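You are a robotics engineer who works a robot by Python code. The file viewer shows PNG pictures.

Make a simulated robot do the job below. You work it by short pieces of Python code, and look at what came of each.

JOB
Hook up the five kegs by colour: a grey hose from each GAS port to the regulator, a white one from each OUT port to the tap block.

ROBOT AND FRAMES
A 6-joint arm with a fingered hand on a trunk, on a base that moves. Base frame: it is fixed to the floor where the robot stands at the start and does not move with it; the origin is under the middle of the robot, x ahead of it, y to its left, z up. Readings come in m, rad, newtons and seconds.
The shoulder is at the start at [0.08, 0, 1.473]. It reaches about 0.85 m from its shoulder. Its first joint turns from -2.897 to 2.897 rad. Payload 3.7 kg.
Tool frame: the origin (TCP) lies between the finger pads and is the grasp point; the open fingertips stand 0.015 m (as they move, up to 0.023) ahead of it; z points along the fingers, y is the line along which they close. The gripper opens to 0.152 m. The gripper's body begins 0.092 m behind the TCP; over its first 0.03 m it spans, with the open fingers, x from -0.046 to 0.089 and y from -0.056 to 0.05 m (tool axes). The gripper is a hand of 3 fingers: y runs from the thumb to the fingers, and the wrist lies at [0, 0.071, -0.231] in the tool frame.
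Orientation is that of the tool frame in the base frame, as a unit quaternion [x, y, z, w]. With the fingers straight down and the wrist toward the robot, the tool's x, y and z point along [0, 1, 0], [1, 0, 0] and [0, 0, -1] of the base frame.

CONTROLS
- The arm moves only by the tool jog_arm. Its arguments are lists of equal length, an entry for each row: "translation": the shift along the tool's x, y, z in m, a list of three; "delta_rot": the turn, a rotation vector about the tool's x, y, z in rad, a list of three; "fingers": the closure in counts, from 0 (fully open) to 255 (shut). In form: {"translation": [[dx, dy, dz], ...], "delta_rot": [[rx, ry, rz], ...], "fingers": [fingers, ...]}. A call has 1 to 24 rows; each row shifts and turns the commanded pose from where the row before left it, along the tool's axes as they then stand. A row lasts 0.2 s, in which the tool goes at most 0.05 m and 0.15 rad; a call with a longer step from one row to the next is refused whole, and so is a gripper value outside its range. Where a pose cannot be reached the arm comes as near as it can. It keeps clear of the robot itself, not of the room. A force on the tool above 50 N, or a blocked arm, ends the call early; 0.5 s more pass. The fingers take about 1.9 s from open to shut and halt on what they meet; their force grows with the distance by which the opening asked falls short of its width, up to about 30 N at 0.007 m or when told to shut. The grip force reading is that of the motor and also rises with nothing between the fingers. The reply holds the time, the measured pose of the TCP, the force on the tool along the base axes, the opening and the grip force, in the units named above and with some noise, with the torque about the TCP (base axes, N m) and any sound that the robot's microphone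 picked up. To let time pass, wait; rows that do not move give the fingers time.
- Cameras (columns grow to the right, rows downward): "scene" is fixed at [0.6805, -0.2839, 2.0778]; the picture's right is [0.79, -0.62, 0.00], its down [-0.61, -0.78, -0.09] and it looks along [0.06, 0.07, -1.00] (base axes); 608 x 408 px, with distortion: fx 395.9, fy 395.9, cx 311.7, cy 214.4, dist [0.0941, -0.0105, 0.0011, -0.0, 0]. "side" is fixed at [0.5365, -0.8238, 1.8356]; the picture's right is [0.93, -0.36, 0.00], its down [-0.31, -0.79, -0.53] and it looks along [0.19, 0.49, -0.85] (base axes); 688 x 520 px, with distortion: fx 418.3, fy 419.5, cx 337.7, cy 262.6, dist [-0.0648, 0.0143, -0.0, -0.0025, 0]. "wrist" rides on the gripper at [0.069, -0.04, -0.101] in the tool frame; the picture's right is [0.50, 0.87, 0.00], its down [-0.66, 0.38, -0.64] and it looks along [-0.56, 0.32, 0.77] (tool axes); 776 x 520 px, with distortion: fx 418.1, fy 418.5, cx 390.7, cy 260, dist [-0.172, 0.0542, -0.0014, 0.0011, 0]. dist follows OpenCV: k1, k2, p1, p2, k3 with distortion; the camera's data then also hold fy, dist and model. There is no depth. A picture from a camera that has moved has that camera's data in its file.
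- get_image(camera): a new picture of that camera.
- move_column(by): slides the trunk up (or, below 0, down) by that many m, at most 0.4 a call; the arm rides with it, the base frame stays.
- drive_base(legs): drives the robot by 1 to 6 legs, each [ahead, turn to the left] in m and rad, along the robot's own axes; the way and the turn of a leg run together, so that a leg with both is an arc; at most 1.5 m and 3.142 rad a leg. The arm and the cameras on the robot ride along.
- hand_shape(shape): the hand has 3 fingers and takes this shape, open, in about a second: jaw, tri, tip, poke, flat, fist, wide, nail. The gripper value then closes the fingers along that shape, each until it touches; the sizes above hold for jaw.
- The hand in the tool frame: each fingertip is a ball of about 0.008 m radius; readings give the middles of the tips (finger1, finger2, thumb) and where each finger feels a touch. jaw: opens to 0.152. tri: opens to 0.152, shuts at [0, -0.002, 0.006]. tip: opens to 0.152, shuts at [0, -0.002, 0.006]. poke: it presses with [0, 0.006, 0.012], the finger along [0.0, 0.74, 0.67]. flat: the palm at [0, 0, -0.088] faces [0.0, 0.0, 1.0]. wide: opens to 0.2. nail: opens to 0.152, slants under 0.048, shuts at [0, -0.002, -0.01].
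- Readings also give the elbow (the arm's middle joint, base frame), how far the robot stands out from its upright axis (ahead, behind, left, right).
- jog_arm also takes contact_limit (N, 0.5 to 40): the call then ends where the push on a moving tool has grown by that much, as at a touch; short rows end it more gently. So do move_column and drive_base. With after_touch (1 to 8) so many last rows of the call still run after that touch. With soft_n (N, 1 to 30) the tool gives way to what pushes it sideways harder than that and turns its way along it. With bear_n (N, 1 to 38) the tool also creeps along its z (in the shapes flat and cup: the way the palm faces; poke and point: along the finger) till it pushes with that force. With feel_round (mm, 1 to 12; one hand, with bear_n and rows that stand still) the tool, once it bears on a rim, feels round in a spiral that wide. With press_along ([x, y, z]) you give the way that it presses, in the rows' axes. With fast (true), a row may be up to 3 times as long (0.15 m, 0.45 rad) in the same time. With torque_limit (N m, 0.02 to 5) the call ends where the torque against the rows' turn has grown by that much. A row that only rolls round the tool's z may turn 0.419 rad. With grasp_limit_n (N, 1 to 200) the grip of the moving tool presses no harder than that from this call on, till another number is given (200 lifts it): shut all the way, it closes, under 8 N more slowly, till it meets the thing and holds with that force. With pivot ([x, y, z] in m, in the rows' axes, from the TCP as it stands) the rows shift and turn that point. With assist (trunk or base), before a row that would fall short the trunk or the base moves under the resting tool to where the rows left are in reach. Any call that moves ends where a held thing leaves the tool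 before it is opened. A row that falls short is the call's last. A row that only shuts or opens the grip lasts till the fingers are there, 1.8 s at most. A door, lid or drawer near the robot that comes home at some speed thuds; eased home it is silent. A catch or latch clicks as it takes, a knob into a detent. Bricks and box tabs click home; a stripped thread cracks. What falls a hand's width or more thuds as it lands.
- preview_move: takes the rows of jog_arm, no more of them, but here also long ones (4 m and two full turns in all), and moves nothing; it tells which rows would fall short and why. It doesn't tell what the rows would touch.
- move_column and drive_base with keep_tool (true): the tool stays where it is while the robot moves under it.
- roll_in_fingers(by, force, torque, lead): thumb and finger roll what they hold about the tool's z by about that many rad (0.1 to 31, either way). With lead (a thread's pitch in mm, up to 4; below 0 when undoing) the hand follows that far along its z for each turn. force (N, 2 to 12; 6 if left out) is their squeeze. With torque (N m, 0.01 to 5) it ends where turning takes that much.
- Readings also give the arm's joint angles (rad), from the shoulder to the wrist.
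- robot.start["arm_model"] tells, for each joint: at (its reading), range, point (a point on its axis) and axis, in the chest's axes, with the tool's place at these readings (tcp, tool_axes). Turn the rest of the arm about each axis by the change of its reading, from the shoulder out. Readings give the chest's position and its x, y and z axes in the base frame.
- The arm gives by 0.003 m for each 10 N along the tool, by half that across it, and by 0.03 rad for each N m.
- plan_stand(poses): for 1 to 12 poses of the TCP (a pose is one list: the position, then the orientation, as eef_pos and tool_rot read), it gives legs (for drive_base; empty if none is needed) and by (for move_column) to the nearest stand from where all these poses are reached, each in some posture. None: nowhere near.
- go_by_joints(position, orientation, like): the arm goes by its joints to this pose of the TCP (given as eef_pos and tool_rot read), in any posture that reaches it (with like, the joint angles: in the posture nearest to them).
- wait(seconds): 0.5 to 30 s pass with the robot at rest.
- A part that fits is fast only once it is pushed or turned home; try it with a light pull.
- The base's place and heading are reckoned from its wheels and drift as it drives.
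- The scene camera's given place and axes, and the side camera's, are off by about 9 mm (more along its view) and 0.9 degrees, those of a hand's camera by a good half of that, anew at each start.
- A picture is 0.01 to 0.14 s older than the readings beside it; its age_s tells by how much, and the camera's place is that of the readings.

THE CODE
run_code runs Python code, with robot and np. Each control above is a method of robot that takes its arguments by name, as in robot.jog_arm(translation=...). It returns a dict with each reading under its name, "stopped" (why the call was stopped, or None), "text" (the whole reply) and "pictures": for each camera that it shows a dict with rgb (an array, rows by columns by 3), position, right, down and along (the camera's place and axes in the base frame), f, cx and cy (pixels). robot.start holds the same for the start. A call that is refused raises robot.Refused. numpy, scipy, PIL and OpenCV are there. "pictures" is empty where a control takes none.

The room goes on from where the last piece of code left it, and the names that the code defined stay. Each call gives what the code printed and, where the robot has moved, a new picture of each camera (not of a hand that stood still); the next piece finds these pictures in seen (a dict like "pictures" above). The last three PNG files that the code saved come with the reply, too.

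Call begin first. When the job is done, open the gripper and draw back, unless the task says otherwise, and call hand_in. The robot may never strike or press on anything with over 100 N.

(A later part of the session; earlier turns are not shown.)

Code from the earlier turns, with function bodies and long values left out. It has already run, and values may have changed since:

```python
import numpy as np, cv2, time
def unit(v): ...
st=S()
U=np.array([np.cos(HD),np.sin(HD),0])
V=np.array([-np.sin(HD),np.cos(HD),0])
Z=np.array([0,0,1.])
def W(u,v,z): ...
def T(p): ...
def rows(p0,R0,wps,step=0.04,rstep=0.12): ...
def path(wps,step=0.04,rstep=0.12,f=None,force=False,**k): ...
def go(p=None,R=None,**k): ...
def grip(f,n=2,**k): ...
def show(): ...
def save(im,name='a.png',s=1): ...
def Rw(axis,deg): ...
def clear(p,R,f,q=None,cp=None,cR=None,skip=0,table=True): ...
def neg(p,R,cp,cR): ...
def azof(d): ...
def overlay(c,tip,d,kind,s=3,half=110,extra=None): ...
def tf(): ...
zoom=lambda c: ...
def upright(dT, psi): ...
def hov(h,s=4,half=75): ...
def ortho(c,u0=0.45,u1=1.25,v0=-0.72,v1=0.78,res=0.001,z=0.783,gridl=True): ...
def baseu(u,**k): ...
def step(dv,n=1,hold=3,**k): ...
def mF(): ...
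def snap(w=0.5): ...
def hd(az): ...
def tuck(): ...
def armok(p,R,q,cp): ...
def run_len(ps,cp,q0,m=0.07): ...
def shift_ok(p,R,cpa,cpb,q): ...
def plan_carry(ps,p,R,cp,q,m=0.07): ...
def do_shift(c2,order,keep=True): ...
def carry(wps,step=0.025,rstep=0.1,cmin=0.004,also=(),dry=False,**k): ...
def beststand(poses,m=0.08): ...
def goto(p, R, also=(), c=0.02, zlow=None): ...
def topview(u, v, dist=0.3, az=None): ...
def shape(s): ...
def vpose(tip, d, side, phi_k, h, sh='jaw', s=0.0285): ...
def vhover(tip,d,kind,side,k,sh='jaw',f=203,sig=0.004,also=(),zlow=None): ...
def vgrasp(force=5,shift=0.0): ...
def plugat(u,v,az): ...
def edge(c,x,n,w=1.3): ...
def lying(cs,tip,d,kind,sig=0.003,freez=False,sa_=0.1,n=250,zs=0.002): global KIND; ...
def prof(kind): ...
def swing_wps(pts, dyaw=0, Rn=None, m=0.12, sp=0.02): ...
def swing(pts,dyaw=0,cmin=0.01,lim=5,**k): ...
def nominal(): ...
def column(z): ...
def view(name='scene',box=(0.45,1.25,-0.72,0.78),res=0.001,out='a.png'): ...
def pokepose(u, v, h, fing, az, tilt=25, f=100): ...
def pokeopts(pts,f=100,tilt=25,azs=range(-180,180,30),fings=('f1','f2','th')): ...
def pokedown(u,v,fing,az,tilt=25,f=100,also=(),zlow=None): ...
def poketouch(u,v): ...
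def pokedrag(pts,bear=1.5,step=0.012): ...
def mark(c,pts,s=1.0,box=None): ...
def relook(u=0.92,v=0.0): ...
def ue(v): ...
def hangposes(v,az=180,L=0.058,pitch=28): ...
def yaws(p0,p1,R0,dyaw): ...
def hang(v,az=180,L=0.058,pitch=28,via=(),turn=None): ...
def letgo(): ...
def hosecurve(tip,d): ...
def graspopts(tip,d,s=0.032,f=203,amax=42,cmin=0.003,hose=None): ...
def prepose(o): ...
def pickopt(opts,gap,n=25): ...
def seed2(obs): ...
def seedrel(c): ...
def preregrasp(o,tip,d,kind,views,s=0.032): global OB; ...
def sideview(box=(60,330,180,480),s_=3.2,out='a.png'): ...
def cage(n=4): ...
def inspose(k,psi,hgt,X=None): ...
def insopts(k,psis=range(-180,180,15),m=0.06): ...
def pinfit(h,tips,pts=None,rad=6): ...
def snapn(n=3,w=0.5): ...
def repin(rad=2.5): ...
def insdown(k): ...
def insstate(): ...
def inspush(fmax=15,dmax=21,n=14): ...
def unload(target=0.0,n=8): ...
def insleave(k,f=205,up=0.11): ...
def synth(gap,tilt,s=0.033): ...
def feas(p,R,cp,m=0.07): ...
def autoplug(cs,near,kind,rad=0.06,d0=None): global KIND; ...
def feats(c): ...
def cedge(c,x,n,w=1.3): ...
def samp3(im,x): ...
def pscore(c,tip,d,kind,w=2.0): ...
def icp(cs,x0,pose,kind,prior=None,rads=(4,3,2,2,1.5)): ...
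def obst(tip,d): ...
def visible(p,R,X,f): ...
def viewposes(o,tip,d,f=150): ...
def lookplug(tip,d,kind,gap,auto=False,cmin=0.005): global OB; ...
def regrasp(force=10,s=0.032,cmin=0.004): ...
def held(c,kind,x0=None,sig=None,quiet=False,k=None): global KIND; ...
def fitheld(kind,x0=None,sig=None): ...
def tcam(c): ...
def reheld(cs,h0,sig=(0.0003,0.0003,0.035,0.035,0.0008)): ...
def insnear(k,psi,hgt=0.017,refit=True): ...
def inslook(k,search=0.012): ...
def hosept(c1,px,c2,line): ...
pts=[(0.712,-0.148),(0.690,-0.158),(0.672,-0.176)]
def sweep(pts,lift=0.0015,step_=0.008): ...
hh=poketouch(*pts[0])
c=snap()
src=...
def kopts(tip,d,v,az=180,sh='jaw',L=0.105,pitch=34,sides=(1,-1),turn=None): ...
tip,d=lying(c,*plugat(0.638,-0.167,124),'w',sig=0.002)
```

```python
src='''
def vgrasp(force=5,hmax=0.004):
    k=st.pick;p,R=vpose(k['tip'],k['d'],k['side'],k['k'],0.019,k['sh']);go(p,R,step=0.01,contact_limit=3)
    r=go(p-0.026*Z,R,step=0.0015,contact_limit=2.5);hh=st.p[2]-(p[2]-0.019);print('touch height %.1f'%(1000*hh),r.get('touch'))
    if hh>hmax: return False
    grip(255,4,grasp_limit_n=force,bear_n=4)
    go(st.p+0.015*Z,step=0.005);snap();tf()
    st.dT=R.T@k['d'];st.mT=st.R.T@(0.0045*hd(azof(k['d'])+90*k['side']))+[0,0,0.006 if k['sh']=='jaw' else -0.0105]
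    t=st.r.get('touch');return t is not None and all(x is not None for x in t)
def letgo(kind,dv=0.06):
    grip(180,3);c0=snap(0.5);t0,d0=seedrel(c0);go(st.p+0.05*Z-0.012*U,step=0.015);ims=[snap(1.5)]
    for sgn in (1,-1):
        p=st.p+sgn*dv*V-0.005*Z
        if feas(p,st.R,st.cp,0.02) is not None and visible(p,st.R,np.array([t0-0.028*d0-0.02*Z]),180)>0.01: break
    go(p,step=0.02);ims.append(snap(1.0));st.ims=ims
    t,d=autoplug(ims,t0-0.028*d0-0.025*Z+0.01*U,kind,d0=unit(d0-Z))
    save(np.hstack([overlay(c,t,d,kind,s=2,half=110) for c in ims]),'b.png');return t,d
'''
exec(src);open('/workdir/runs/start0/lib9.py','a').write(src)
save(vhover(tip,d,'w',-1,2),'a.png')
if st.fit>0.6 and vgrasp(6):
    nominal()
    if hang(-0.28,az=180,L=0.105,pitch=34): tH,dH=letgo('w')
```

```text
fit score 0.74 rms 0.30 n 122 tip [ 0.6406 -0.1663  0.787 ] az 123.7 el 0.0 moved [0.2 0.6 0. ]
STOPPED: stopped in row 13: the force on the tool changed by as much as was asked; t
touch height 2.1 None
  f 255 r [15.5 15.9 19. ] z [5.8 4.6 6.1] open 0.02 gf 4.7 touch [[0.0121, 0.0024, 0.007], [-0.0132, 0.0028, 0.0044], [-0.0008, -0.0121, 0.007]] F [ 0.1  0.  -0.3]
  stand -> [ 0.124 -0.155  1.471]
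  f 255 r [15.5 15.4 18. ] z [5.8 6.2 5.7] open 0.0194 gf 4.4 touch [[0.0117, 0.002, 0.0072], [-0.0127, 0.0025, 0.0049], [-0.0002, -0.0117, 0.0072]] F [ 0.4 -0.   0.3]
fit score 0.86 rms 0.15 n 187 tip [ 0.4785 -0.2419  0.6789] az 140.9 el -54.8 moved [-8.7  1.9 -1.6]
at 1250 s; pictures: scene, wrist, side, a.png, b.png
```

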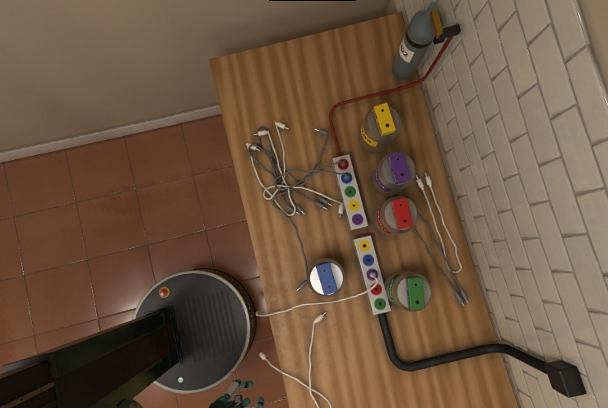

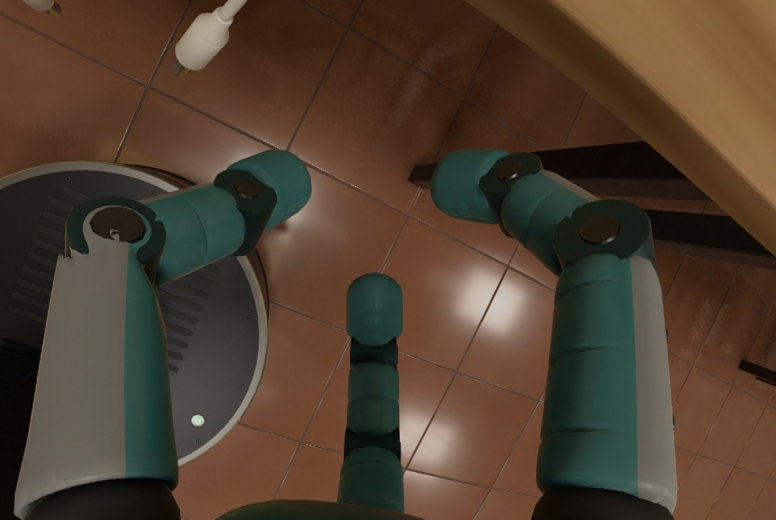

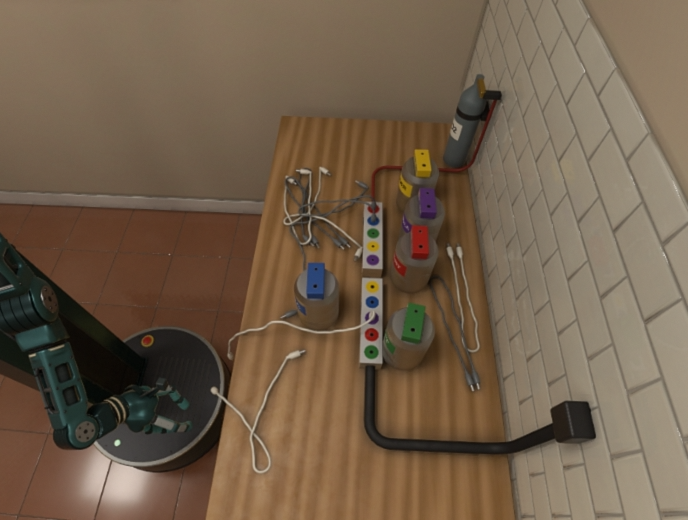

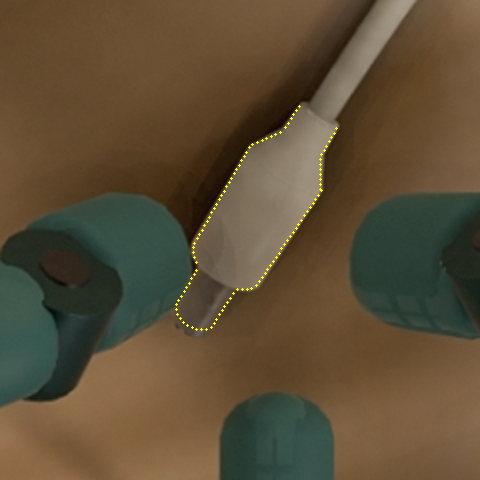

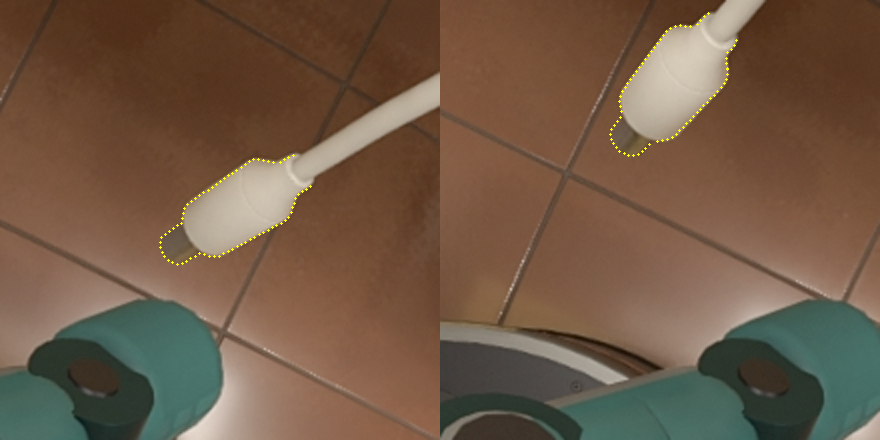

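```python
OB2=np.array([W(0.548,-0.125,0.78),W(0.53,-0.135,0.75),W(0.53,-0.145,0.71),W(0.53,-0.155,0.67),W(0.53,-0.165,0.63)]);OB=OB2
save(lookplug(tH,dH,'w',210,cmin=0.008),'a.png')
if st.fit>0.65 and regrasp(10,s=0.031,cmin=0.008):
    h=fitheld('w');save(hov(h),'b.png')
show()
```

```text
gap 210 a 31 ro 30 a1 31 a2 0 clr 8.1 stand [ 0.16 -0.16  1.47] q [ 0.16  0.08  0.82 -0.85 -0.77 -1.52]
fit score 0.88 rms 0.14 n 295 tip [ 0.4769 -0.2434  0.6796] az 141.2 el -55.0 moved [-1.6 -1.6  0.7]
a 27 ro 30 clr 8.5
  f 255 r [14.8 13.5 14.3] z [5.8 6.  5.2] open 0.0139 gf 4.6 touch [[0.0085, 0.0042, 0.0083], [-0.0068, 0.0027, 0.0051], [-0.0002, -0.0083, 0.0039]] F [-0.  -0.1  0. ]
cage centre [ 0.8 -0.1] R 7.9 gaps [127. 126. 107.] gf 9.8
held: score 3300 rms 0.40 n 130 pin 27 centre 0.7 -0.5 tilt 15.4 11.8 s 31.8 tip [ 9.   5.8 35.1]
uvz [ 0.4912 -0.2571  0.7106] z-axis [-0.0497  0.1617 -0.9856] y-axis [-0.3034  0.9377  0.1691] q [ 0.243  0.229  0.628 -0.73  -0.691 -1.599] F [-0.1, -0.1, -1.0] open 0.0143 gf 9.9 chest [ 0.1238 -0.1555  1.4715]
at 1274 s; pictures: scene, wrist, side, a.png, b.png
```

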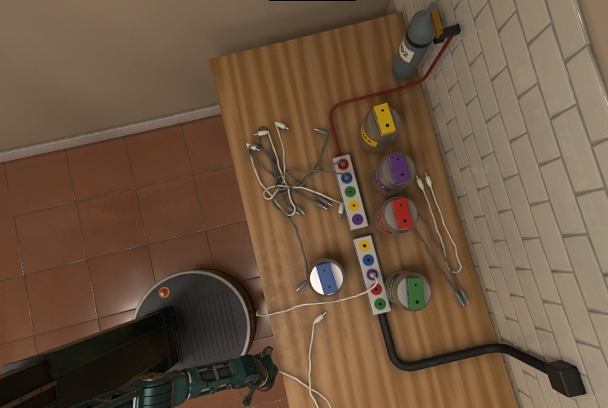

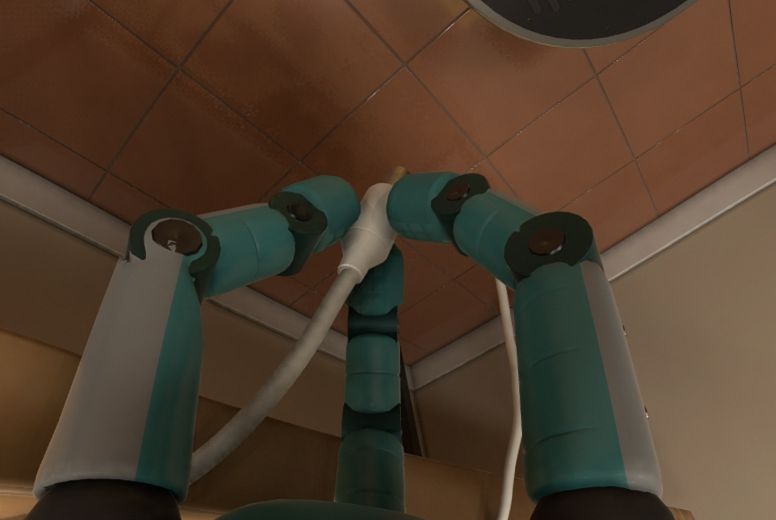

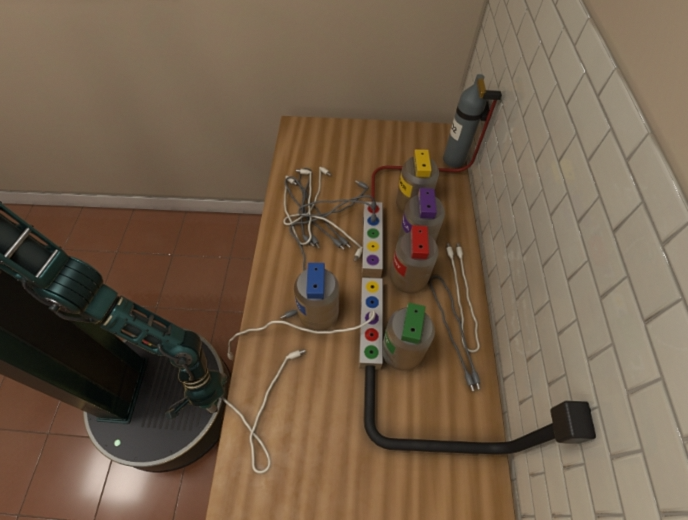

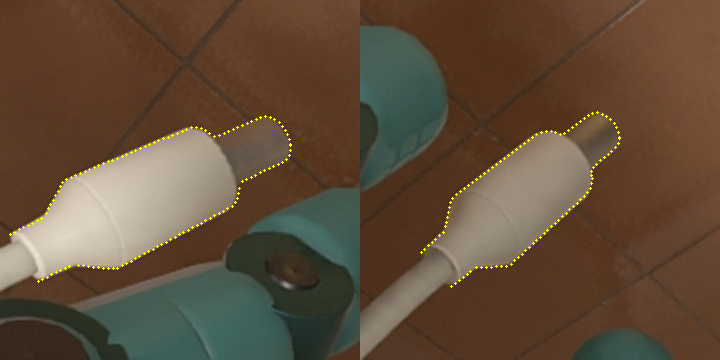

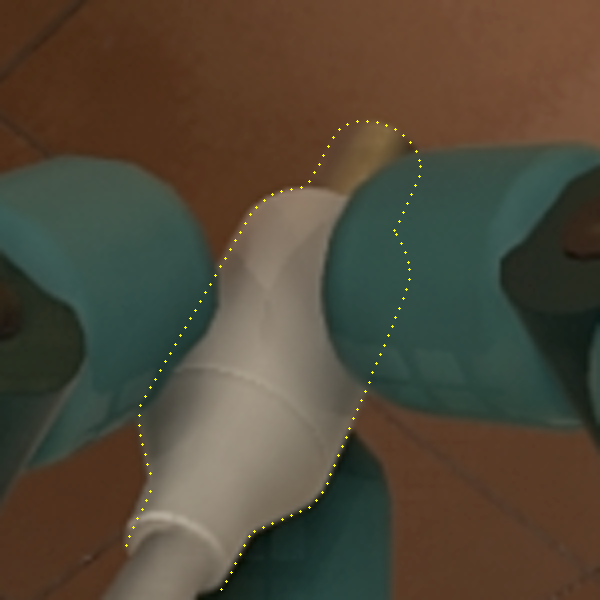

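```python
insopts('Tred',range(75,150,10))
go(st.p+0.10*Z-0.015*U,step=0.015);st.Rn=upright(st.dT,112)
go(W(0.52,-0.31,0.90),st.Rn,step=0.015);nominal()
swing([W(0.66,-0.36,1.05),W(0.70,-0.38,1.25),W(0.72,-0.40,1.46)]);snap(1.0);tf()
baseu(0.02)
swing([W(0.52,-0.53,1.46),W(0.38,-0.61,1.45)],dyaw=-35);snap(1.5)
swing([W(0.38,-0.55,1.2),W(0.39,-0.45,1.1)]);c=snap(1.0);tf()
```

```text
psi 85 clr 6.3 kegG [ 0.32 -0.16  1.42] score 0.20 q [-0.34  0.63  0.65 -0.91 -1.53 -0.91]
psi 95 clr 13.0 kegG [ 0.36 -0.16  1.47] score 0.23 q [-0.37  0.44  0.78 -0.96 -1.38 -0.95]
psi 105 clr 18.1 kegG [ 0.32 -0.16  1.47] score 0.24 q [-0.32  0.53  0.62 -1.03 -1.16 -1.  ]
psi 115 clr 12.2 kegG [ 0.32 -0.16  1.47] score 0.24 q [-0.29  0.42  0.81 -1.01 -1.05 -1.19]
psi 125 clr 6.4 kegG [ 0.32 -0.16  1.47] score 0.24 q [-0.25  0.35  0.93 -0.98 -0.9  -1.38]
swing end [ 0.72  -0.399  1.462] tilt 12.0 q [ 0.35  1.21  1.78 -0.48 -1.88 -2.63] F [-0.5 -0.1 -1.2]
  f 255 r [14.2 12.4 13.1] z [5.8 5.8 4.5] open 0.0145 gf 7.0 touch [[0.0087, 0.0039, 0.0066], [-0.0057, 0.0033, 0.0044], [-0.0001, -0.0077, 0.0042]] F [-0.2  0.  -0.4]
swing end [ 0.383 -0.61   1.45 ] tilt 24.0 q [ 0.9   1.02  2.13 -0.55 -1.86 -2.61] F [ 1.6  1.  -1.4]
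swing end [ 0.389 -0.45   1.099] tilt 0.0 q [ 0.58  0.18  2.17 -0.72 -1.66 -2.21] F [-0.1  0.3 -0.7]
  f 255 r [14.2 13.1 13.1] z [5.8 6.5 4.5] open 0.0131 gf 6.6 touch [[0.0072, 0.0037, 0.0071], [-0.0063, 0.0044, 0.0053], [0.0013, -0.008, 0.0049]] F [ 0.3 -0.1 -0.7]
at 1344 s; pictures: scene, wrist, side
```

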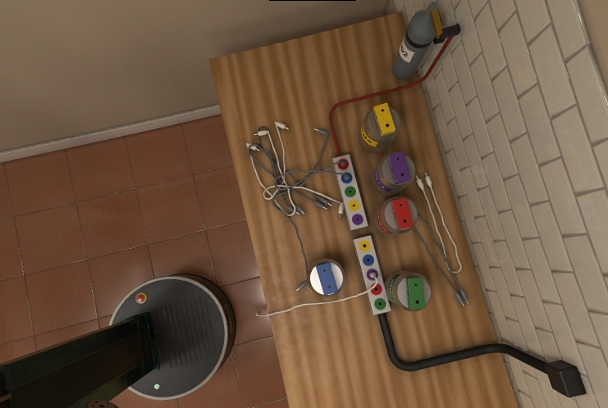

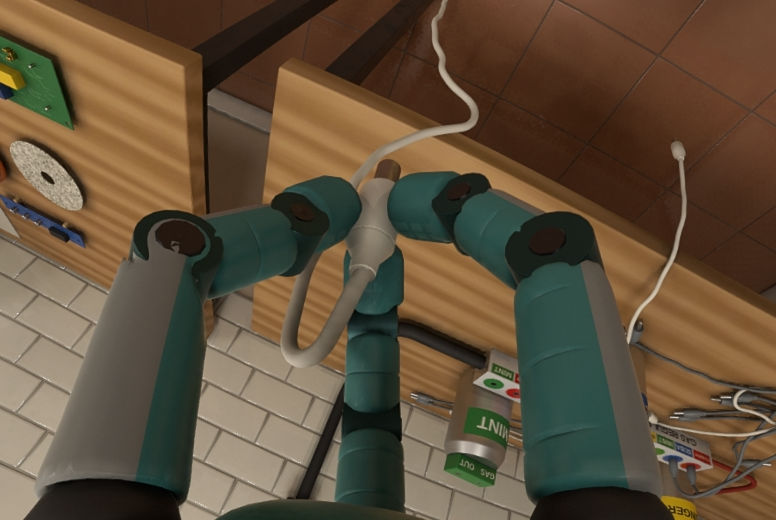

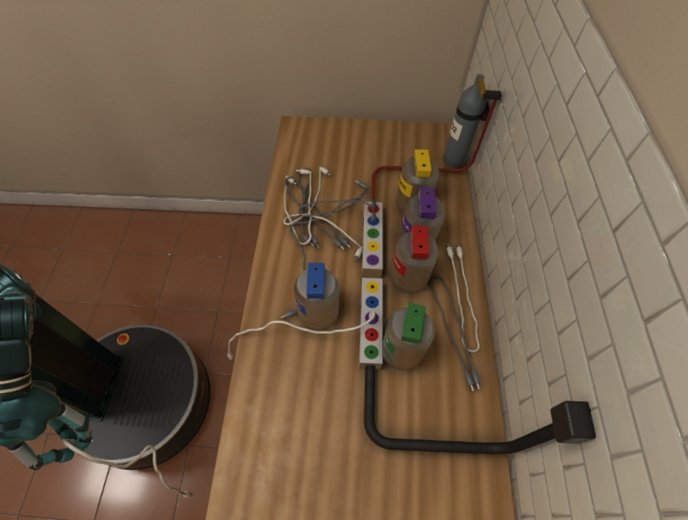

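```python
src='''
def inshover(k,psi,via=(),hgt=0.12,force=14):
    p,R=inspose(k,psi,hgt);p1,_=inspose(k,psi,0.028);p2,_=inspose(k,psi,-0.045)
    ok=carry(list(via)+[(p,R),(p1,R)],also=[(p2,R)],step=0.02)
    if not ok: return None
    st.Yk=None;grip(255,3,grasp_limit_n=force);c=snapn();reheld([st.cA,c] if getattr(st,'cA',None) is not None else [c],st.h);st.cA=None
    a=inslook(k);b=insnear(k,psi);return np.hstack([a,b])
def insfinish(k,force=20,fmax=21):
    dep=insdown(k)
    if dep<4.5: print('NOT IN');return False
    grip(255,3,grasp_limit_n=force);ok=inspush(fmax,25,18);snap();insstate();return ok
def inspush(fmax=21,dmax=25,n=18):
    st.heard='';log=[]
    for i in range(n):
        F=mF()-st.F0;lat=np.clip(0.00010*F[:2]*(np.abs(F[:2])>0.8),-0.0006,0.0006)
        step(W(lat[0],lat[1],-0.0015));F=mF()-st.F0;e=T(st.p+st.R@st.tT-st.Y)*1000;log.append('%.1f:%.0f(%.0f)'%(-e[2],F[2],np.hypot(*F[:2])))
        if F[2]>fmax or -e[2]>dmax or ('snap' in st.heard and F[2]>14) or np.hypot(*F[:2])>6: break
    print(' '.join(log));return 'snap' in st.heard
'''
exec(src);open('/workdir/runs/start0/lib9.py','a').write(src)
R=upright(st.dT,92);R2=upright(st.dT,80)
print(carry([(W(0.43,-0.35,0.99),R),(W(0.46,-0.20,0.97),R),(W(0.60,-0.19,0.97),R2),(W(0.74,-0.18,0.96),R2)],step=0.02))
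h=fitheld('w',st.h['x'],[0.0005,0.0005,0.08,0.08,0.0015]);save(hov(h),'b.png');tf()
```

```text
stand -> [ 0.041 -0.154  1.422]
  stand -> [ 0.117 -0.155  1.473]
True
held: score 2861 rms 0.34 n 92 pin 40 centre 2.6 0.5 tilt 10.4 -2.9 s 31.7 tip [ 8.3 -1.1 36.1]
  f 255 r [16.4 12.  13. ] z [6.5 5.  6.3] open 0.0113 gf 7.5 touch [[0.0092, 0.0048, 0.0072], [-0.004, 0.0053, 0.0047], [0.0006, -0.0065, 0.0061]] F [-0.7  0.5 -0.3]
at 1361 s; pictures: scene, wrist, side, b.png
```

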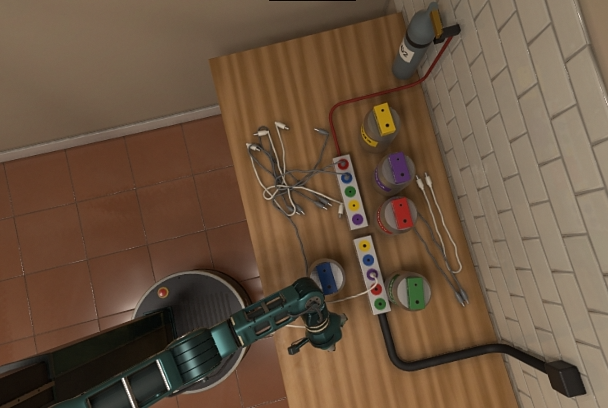

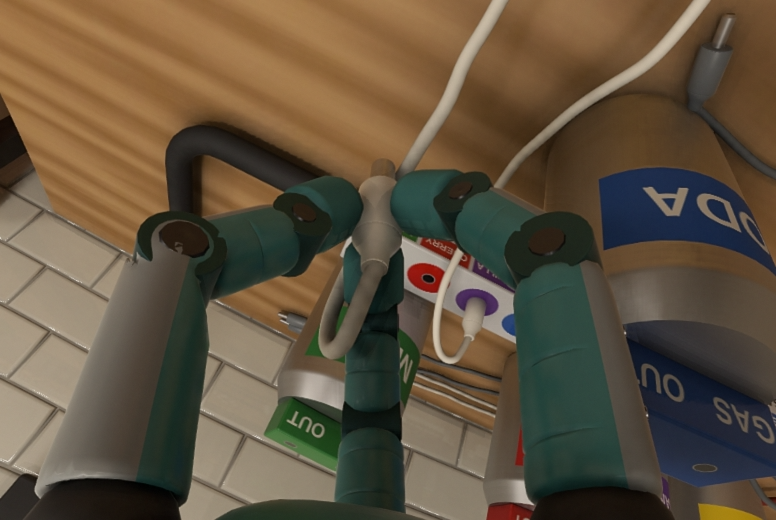

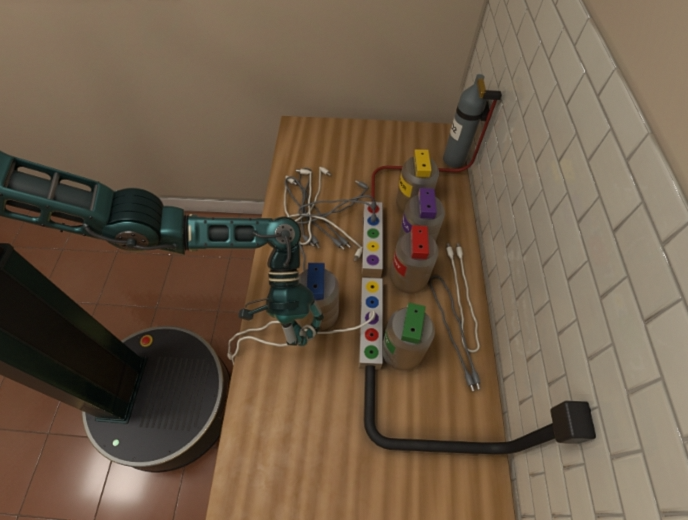

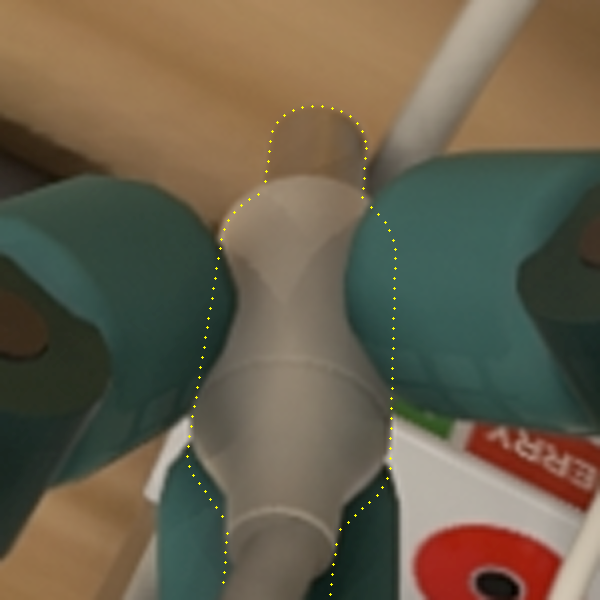

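```python
grip(255,3,grasp_limit_n=13);cage()
R0=st.R.copy()
for psi in (10,25,40):
  for z in (0.88,0.93):
    for tl in (0,15):
        R=Rw(-V,tl)@upright(st.dT,psi)
        try: pl=carry([(W(0.58,-0.24,0.95),R0),(W(0.44,-0.28,z),R0),(W(0.44,-0.28,z),R),(W(0.58,-0.22,0.93),R),(W(0.74,-0.2,0.95),R)],step=0.02,dry=True);print(psi,z,tl,'ok',len(pl))
        except Exception as e: print(psi,z,tl,str(e)[:110])
```

```text
cage centre [2.9 0.7] R 7.6 gaps [132. 122. 107.] gf 8.6
10 0.88 0 carry out of reach at 27 of 49: [ 0.44 -0.28  0.88] [ 0.1523 -0.0343  1.6389 -0.609  -2.0322 -0.6934]
10 0.88 15 ok 6
10 0.93 0 carry out of reach at 22 of 47: [ 0.44 -0.28  0.93] [ 0.0625 -0.1213  1.8868 -0.8214 -1.9822 -1.0745]
10 0.93 15 carry out of reach at 24 of 47: [ 0.44 -0.28  0.93] [ 0.1584 -0.1793  1.976  -0.6579 -1.95   -0.8969]
25 0.88 0 carry out of reach at 27 of 46: [ 0.44 -0.28  0.88] [ 0.2054 -0.0375  1.6619 -0.5585 -2.024  -0.7287]
25 0.88 15 ok 4
25 0.93 0 carry out of reach at 22 of 44: [ 0.44 -0.28  0.93] [ 0.0967 -0.1187  1.8997 -0.7861 -1.9811 -1.0953]
25 0.93 15 carry out of reach at 26 of 45: [ 0.44 -0.28  0.93] [ 0.2353 -0.2084  2.0175 -0.5424 -1.9259 -0.8056]
40 0.88 0 carry out of reach at 39 of 44: [ 0.6689 -0.2089  0.9411] [-0.0457  0.6363  0.8831 -0.5389 -1.9287 -0.6791]
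40 0.88 15 ok 3
40 0.93 0 carry out of reach at 23 of 42: [ 0.44 -0.28  0.93] [ 0.1628 -0.1092  1.916  -0.7165 -1.989  -1.1244]
40 0.93 15 ok 3
at 1369 s; pictures: scene, wrist, side
```

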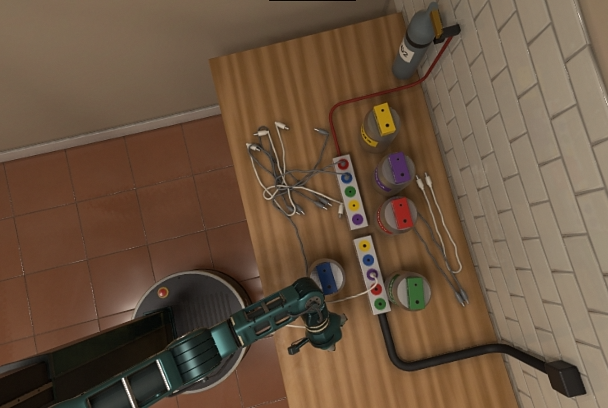

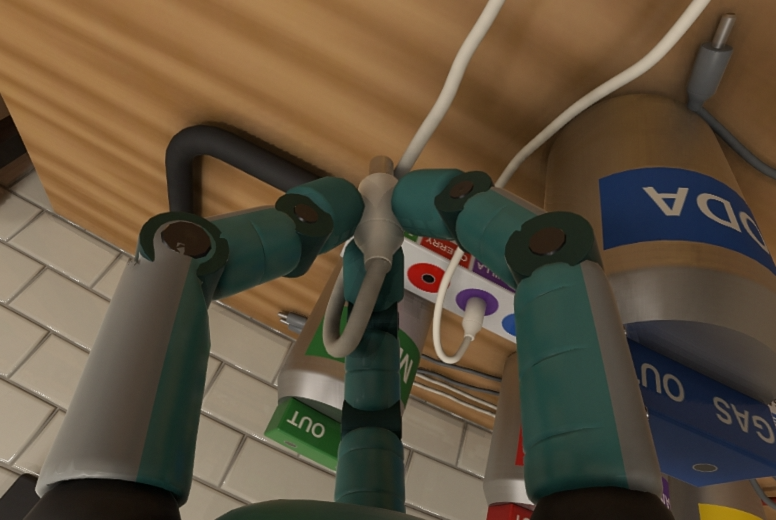

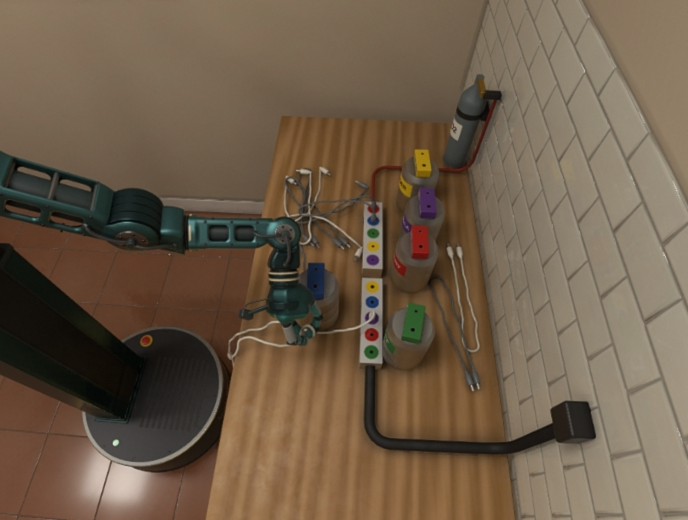

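```python
h=fitheld('w',st.h['x'],[0.0005,0.0005,0.08,0.08,0.002]);save(hov(h),'b.png');tf();print(st.r['text'])
```

```text
held: score 2952 rms 0.27 n 102 pin 36 centre 3.6 0.5 tilt 6.7 -4.2 s 34.4 tip [ 7.6 -2.  39. ]
  f 255 r [16.2 10.  11.9] z [7.4 4.4 6.5] open 0.0104 gf 9.0 touch [[0.0081, 0.0052, 0.0071], [-0.0042, 0.0046, 0.0044], [0.0025, -0.0059, 0.0058]] F [-0.3 -0.1 -0.5]
time: 1372.7
eef_pos: [0.5983, -0.4665, 0.9594]
tool_rot: [0.29, 0.943, -0.136, 0.095]
wrist_force: [0.0, 0.1, 0.2]
mean force: [-0.33, 0.07, -0.49]
wrist_torque: [0.02, 0.03, 0.0]
opening: 0.0104
grip_force: 9.0
shape: jaw
fingertips: [[0.0142, 0.0078, 0.0074], [-0.0088, 0.0048, 0.0044], [-0.0002, -0.0119, 0.0065]]
touch: [[0.0081, 0.0052, 0.0071], [-0.0042, 0.0046, 0.0044], [0.0025, -0.0059, 0.0058]]
joint angles: [-0.206, 0.775, 0.0, 0.579, -0.925, -1.536, -0.998]
elbow: [0.3734, -0.2748, 1.2549]
trunk travel left (down, up): [-0.833, 0.007]
robot x, y, heading: [0.0511, -0.1765, -0.456]
stands out: [0.67, 0.268, 0.304, 0.304]
chest position: [0.0474, -0.1758, 1.4733]
chest axes: [[0.8974, -0.4413, 0.0], [0.4413, 0.8974, 0.0], [0.0, 0.0, 1.0]]
at 1374 s; pictures: scene, wrist, side, b.png
```

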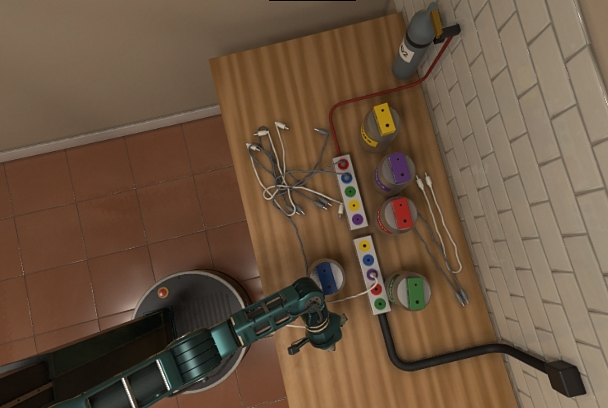

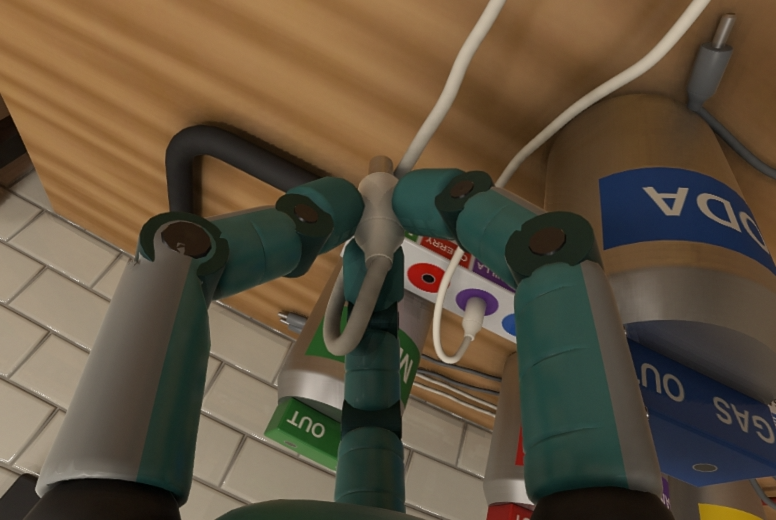

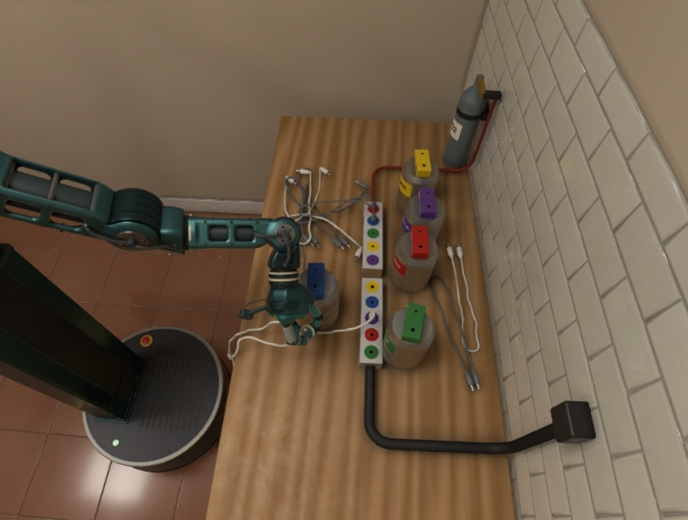

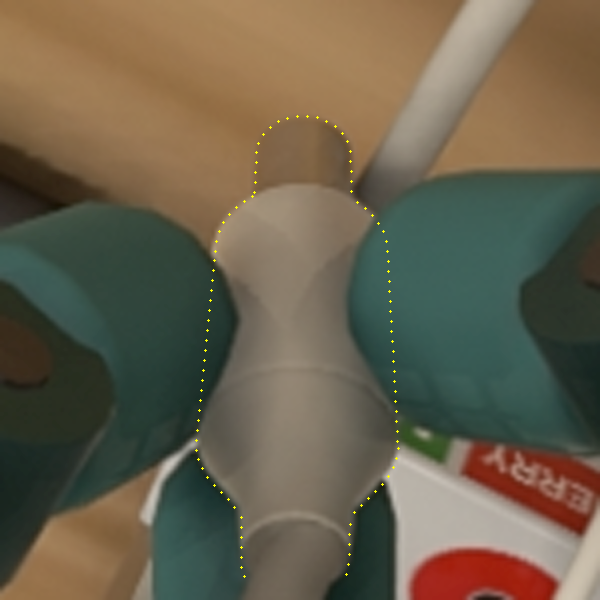

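```python
grip(255,2,grasp_limit_n=9)
insopts('Tred',range(45,160,10));print();insopts('Tgreen',range(45,160,10))
```

```text
psi 105 clr 3.9 kegG [ 0.36 -0.16  1.47] score 0.23 q [-0.2   0.45  0.9  -0.65 -1.26 -1.42]
psi 115 clr 2.6 kegG [ 0.32 -0.16  1.47] score 0.24 q [-0.17  0.61  0.6  -0.68 -1.03 -1.49]

psi 135 clr 5.3 kegG [ 0.32 -0.16  1.47] score 0.24 q [-0.04  0.51  0.78 -0.51 -0.84 -2.03]
psi 145 clr 4.1 kegG [ 0.32 -0.16  1.47] score 0.24 q [-0.01  0.5   0.81 -0.39 -0.77 -2.27]
at 1378 s; pictures: scene, wrist, side
```

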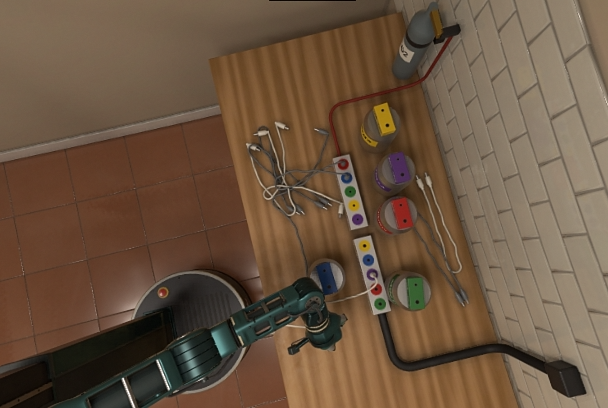

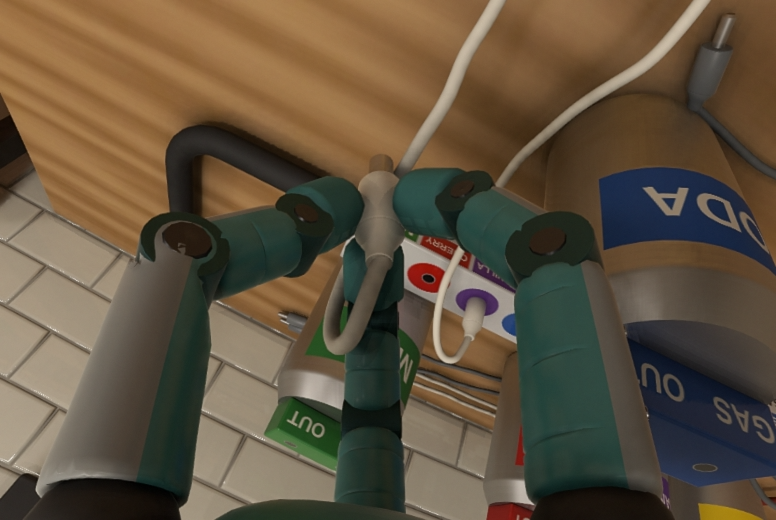

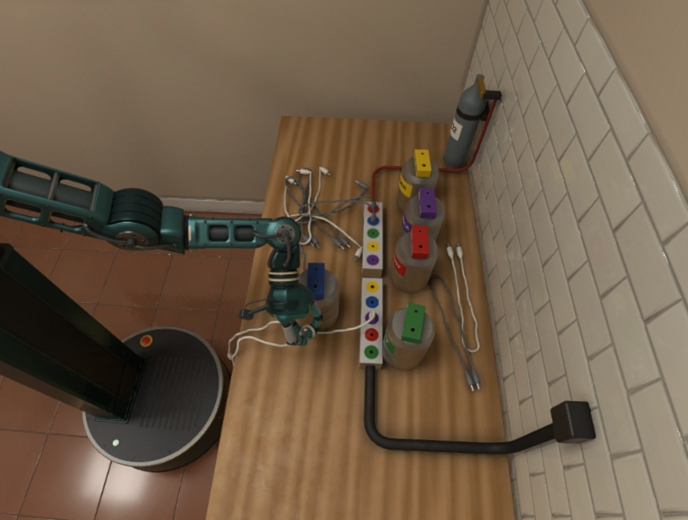

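```python
k='Tred';psi=107
p,R=inspose(k,psi,0.11);p1,_=inspose(k,psi,0.028);p2,_=inspose(k,psi,-0.045)
print(carry([(W(0.82,-0.17,0.97),R),(p-0.01*U,R)],also=[(p2,R)],step=0.02,cmin=0.003))
reheld([snapn()],st.h,sig=(0.0004,0.0004,0.05,0.05,0.001))
p1,R=inspose(k,psi,0.028);print(clear(p1,R,225,skip=1));go(p1-0.004*U,R,step=0.01,contact_limit=3)
st.Yk=None;a=inslook(k);tf();save(a,'a.png')
```

```text
stand -> [ 0.358 -0.159  1.473]
True
reheld: score 49.8 rms 0.59 n 90 pin 40 centre 3.5 0.9 tilt 10.5 -7.2 s 34.6 tip [ 9.8 -3.4 38.8] moved [ 2.2 -1.5 -0.2]
(np.float64(0.008622918717483122), 'kegG', 5)
hole q 0.78 off nominal [-1.9 -3.4  0. ] tip-hole [-3.1  3.6 27.6]
  f 255 r [16.2 10.2 11.9] z [7.4 5.8 6.5] open 0.0095 gf 6.1 touch [[0.0098, 0.0054, 0.0069], [-0.0045, 0.0044, 0.0048], [0.003, -0.006, 0.0063]] F [-0.3  0.1  0.4]
at 1396 s; pictures: scene, wrist, side, a.png
```

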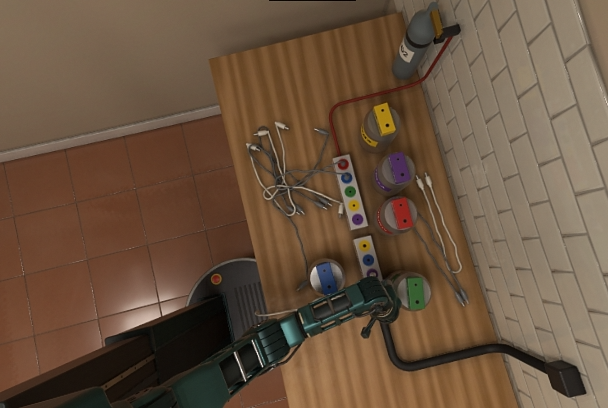

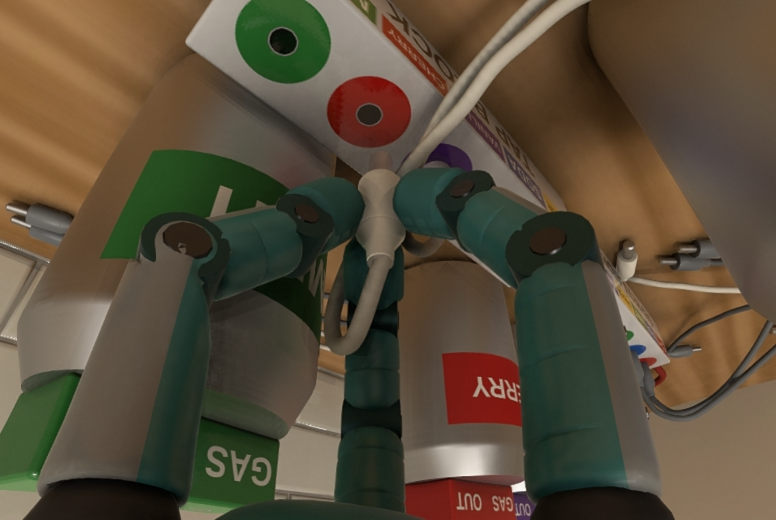

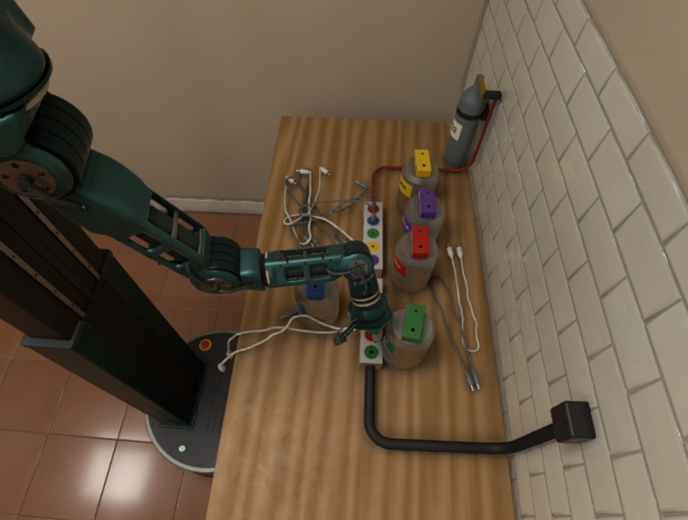

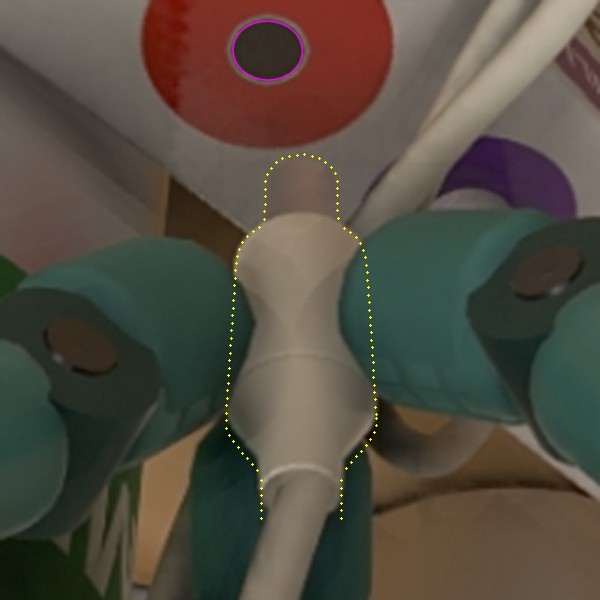

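```python
grip(255,3,grasp_limit_n=13);snap();b=insnear(k,psi);tf()
if abs(st.h['x'][4]-0.0346)<0.003:
    b=insnear(k,psi,refit=False);print(insfinish(k,18))
save(np.hstack([b,zoom(st.c)[:600]]),'a.png');tf()
```

```text
reheld: score 41.2 rms 0.53 n 109 pin 35 centre 3.7 0.9 tilt 7.7 -6.7 s 35.6 tip [ 8.5 -3.2 40.1] moved [-1.3  0.2  1.3]
hole q 0.76 off nominal [-1.7 -3.2  0. ] tip-hole [ 2.   0.4 15.5]
  f 255 r [16.2 10.2 12.3] z [7.4 5.8 4.8] open 0.01 gf 9.1 touch [[0.0097, 0.0045, 0.0065], [-0.0034, 0.0042, 0.0051], [0.0004, -0.0065, 0.0059]] F [-0.3 -0.1 -0.4]
hole q 0.74 off nominal [-1.7 -3.5  0. ] tip-hole [-0.5  0.7 16.7]
left [-0.4  0.5 -0.6]
STOPPED: stopped in row 9: the force on the tool changed by as much as was asked; th
tip-hole [ 0.8 -0.2 -6.1] F [0.6 0.1 0.6] touch [[10.6, 5.9, 6.7], [-2.9, 4.0, 5.0], [1.1, -6.7, 5.7]]
  >> heard: snap
6.7:2(1) 7.3:4(0) 8.6:5(1) 9.7:4(1) 11.3:4(0) 11.6:6(1) 12.3:9(1) 12.8:10(1) 14.2:12(1) 14.9:13(1) 15.1:14(2) 18.1:11(2) 18.4:14(2) 18.6:17(2)
tip-hole [  2.3   1.3 -19.1] F [-0.4  0.9 16. ] touch [[10.3, 6.0, 7.1], [-4.0, 4.1, 4.0], [0.4, -4.3, 4.9]]
True
  f 255 r [16.1 10.4 10.5] z [5.7 4.7 5.2] open 0.0097 gf 18.0 touch [[0.0103, 0.006, 0.0071], [-0.004, 0.0041, 0.004], [0.0004, -0.0043, 0.0049]] F [-0.8  0.9 15.8]
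at 1423 s; pictures: scene, wrist, side, a.png
```

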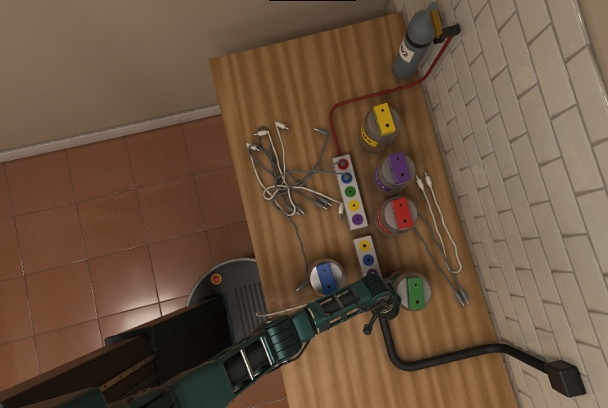

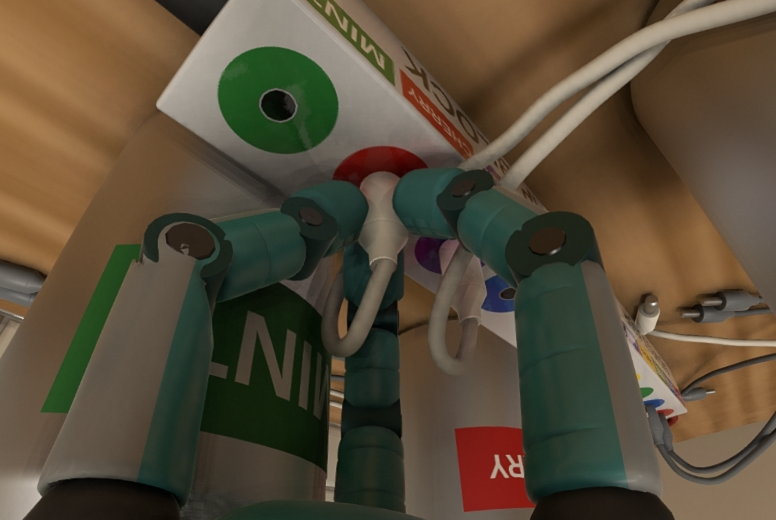

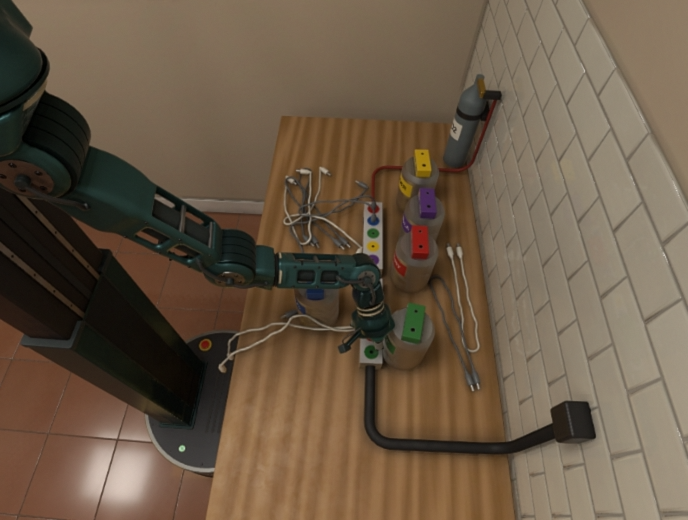

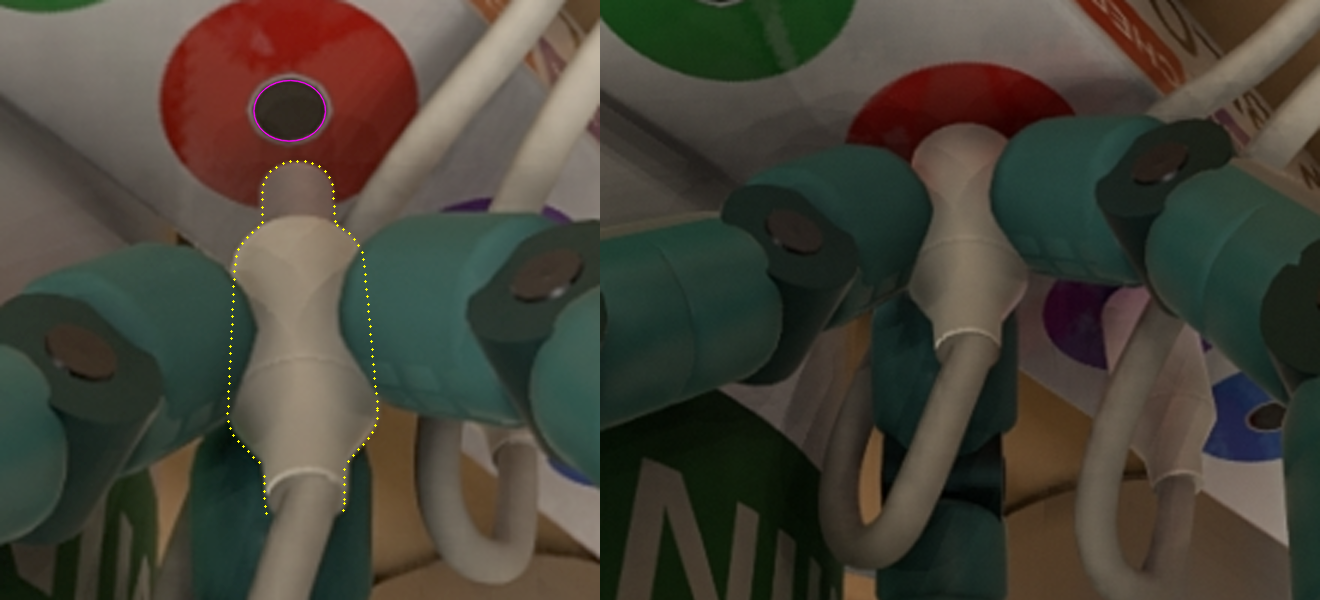

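```python
c=insleave(k,f=214,up=0.14)
go(st.p+0.06*Z-0.03*U,step=0.02);grip(0,3)
c=topview(0.72,-0.16,0.36);cT=c
save(ortho(c,0.45,1.0,-0.5,0.14,0.0006),'a.png');show()
```

```text
unload depth 18.5 F [1.5 0.4 1.4]
  unload depth 17.5 F [ 1.3 -0.1 -3.6]
  unload depth 17.6 F [-0.  -0.1  0.4]
pull test ok ['Rblue', 'Rred', 'Tpurple', 'Tred']
Traceback (most recent call last):
  File "code161", line 3, in <module>
    c=topview(0.72,-0.16,0.36);cT=c
  File "code61", line 16, in topview
    if best is None: raise Exception('no top view')
                     ^^^^^^^^^^^^^^^^^^^^^^^^^^^^^^
Exception: no top view
at 1447 s; pictures: scene, wrist, side
```

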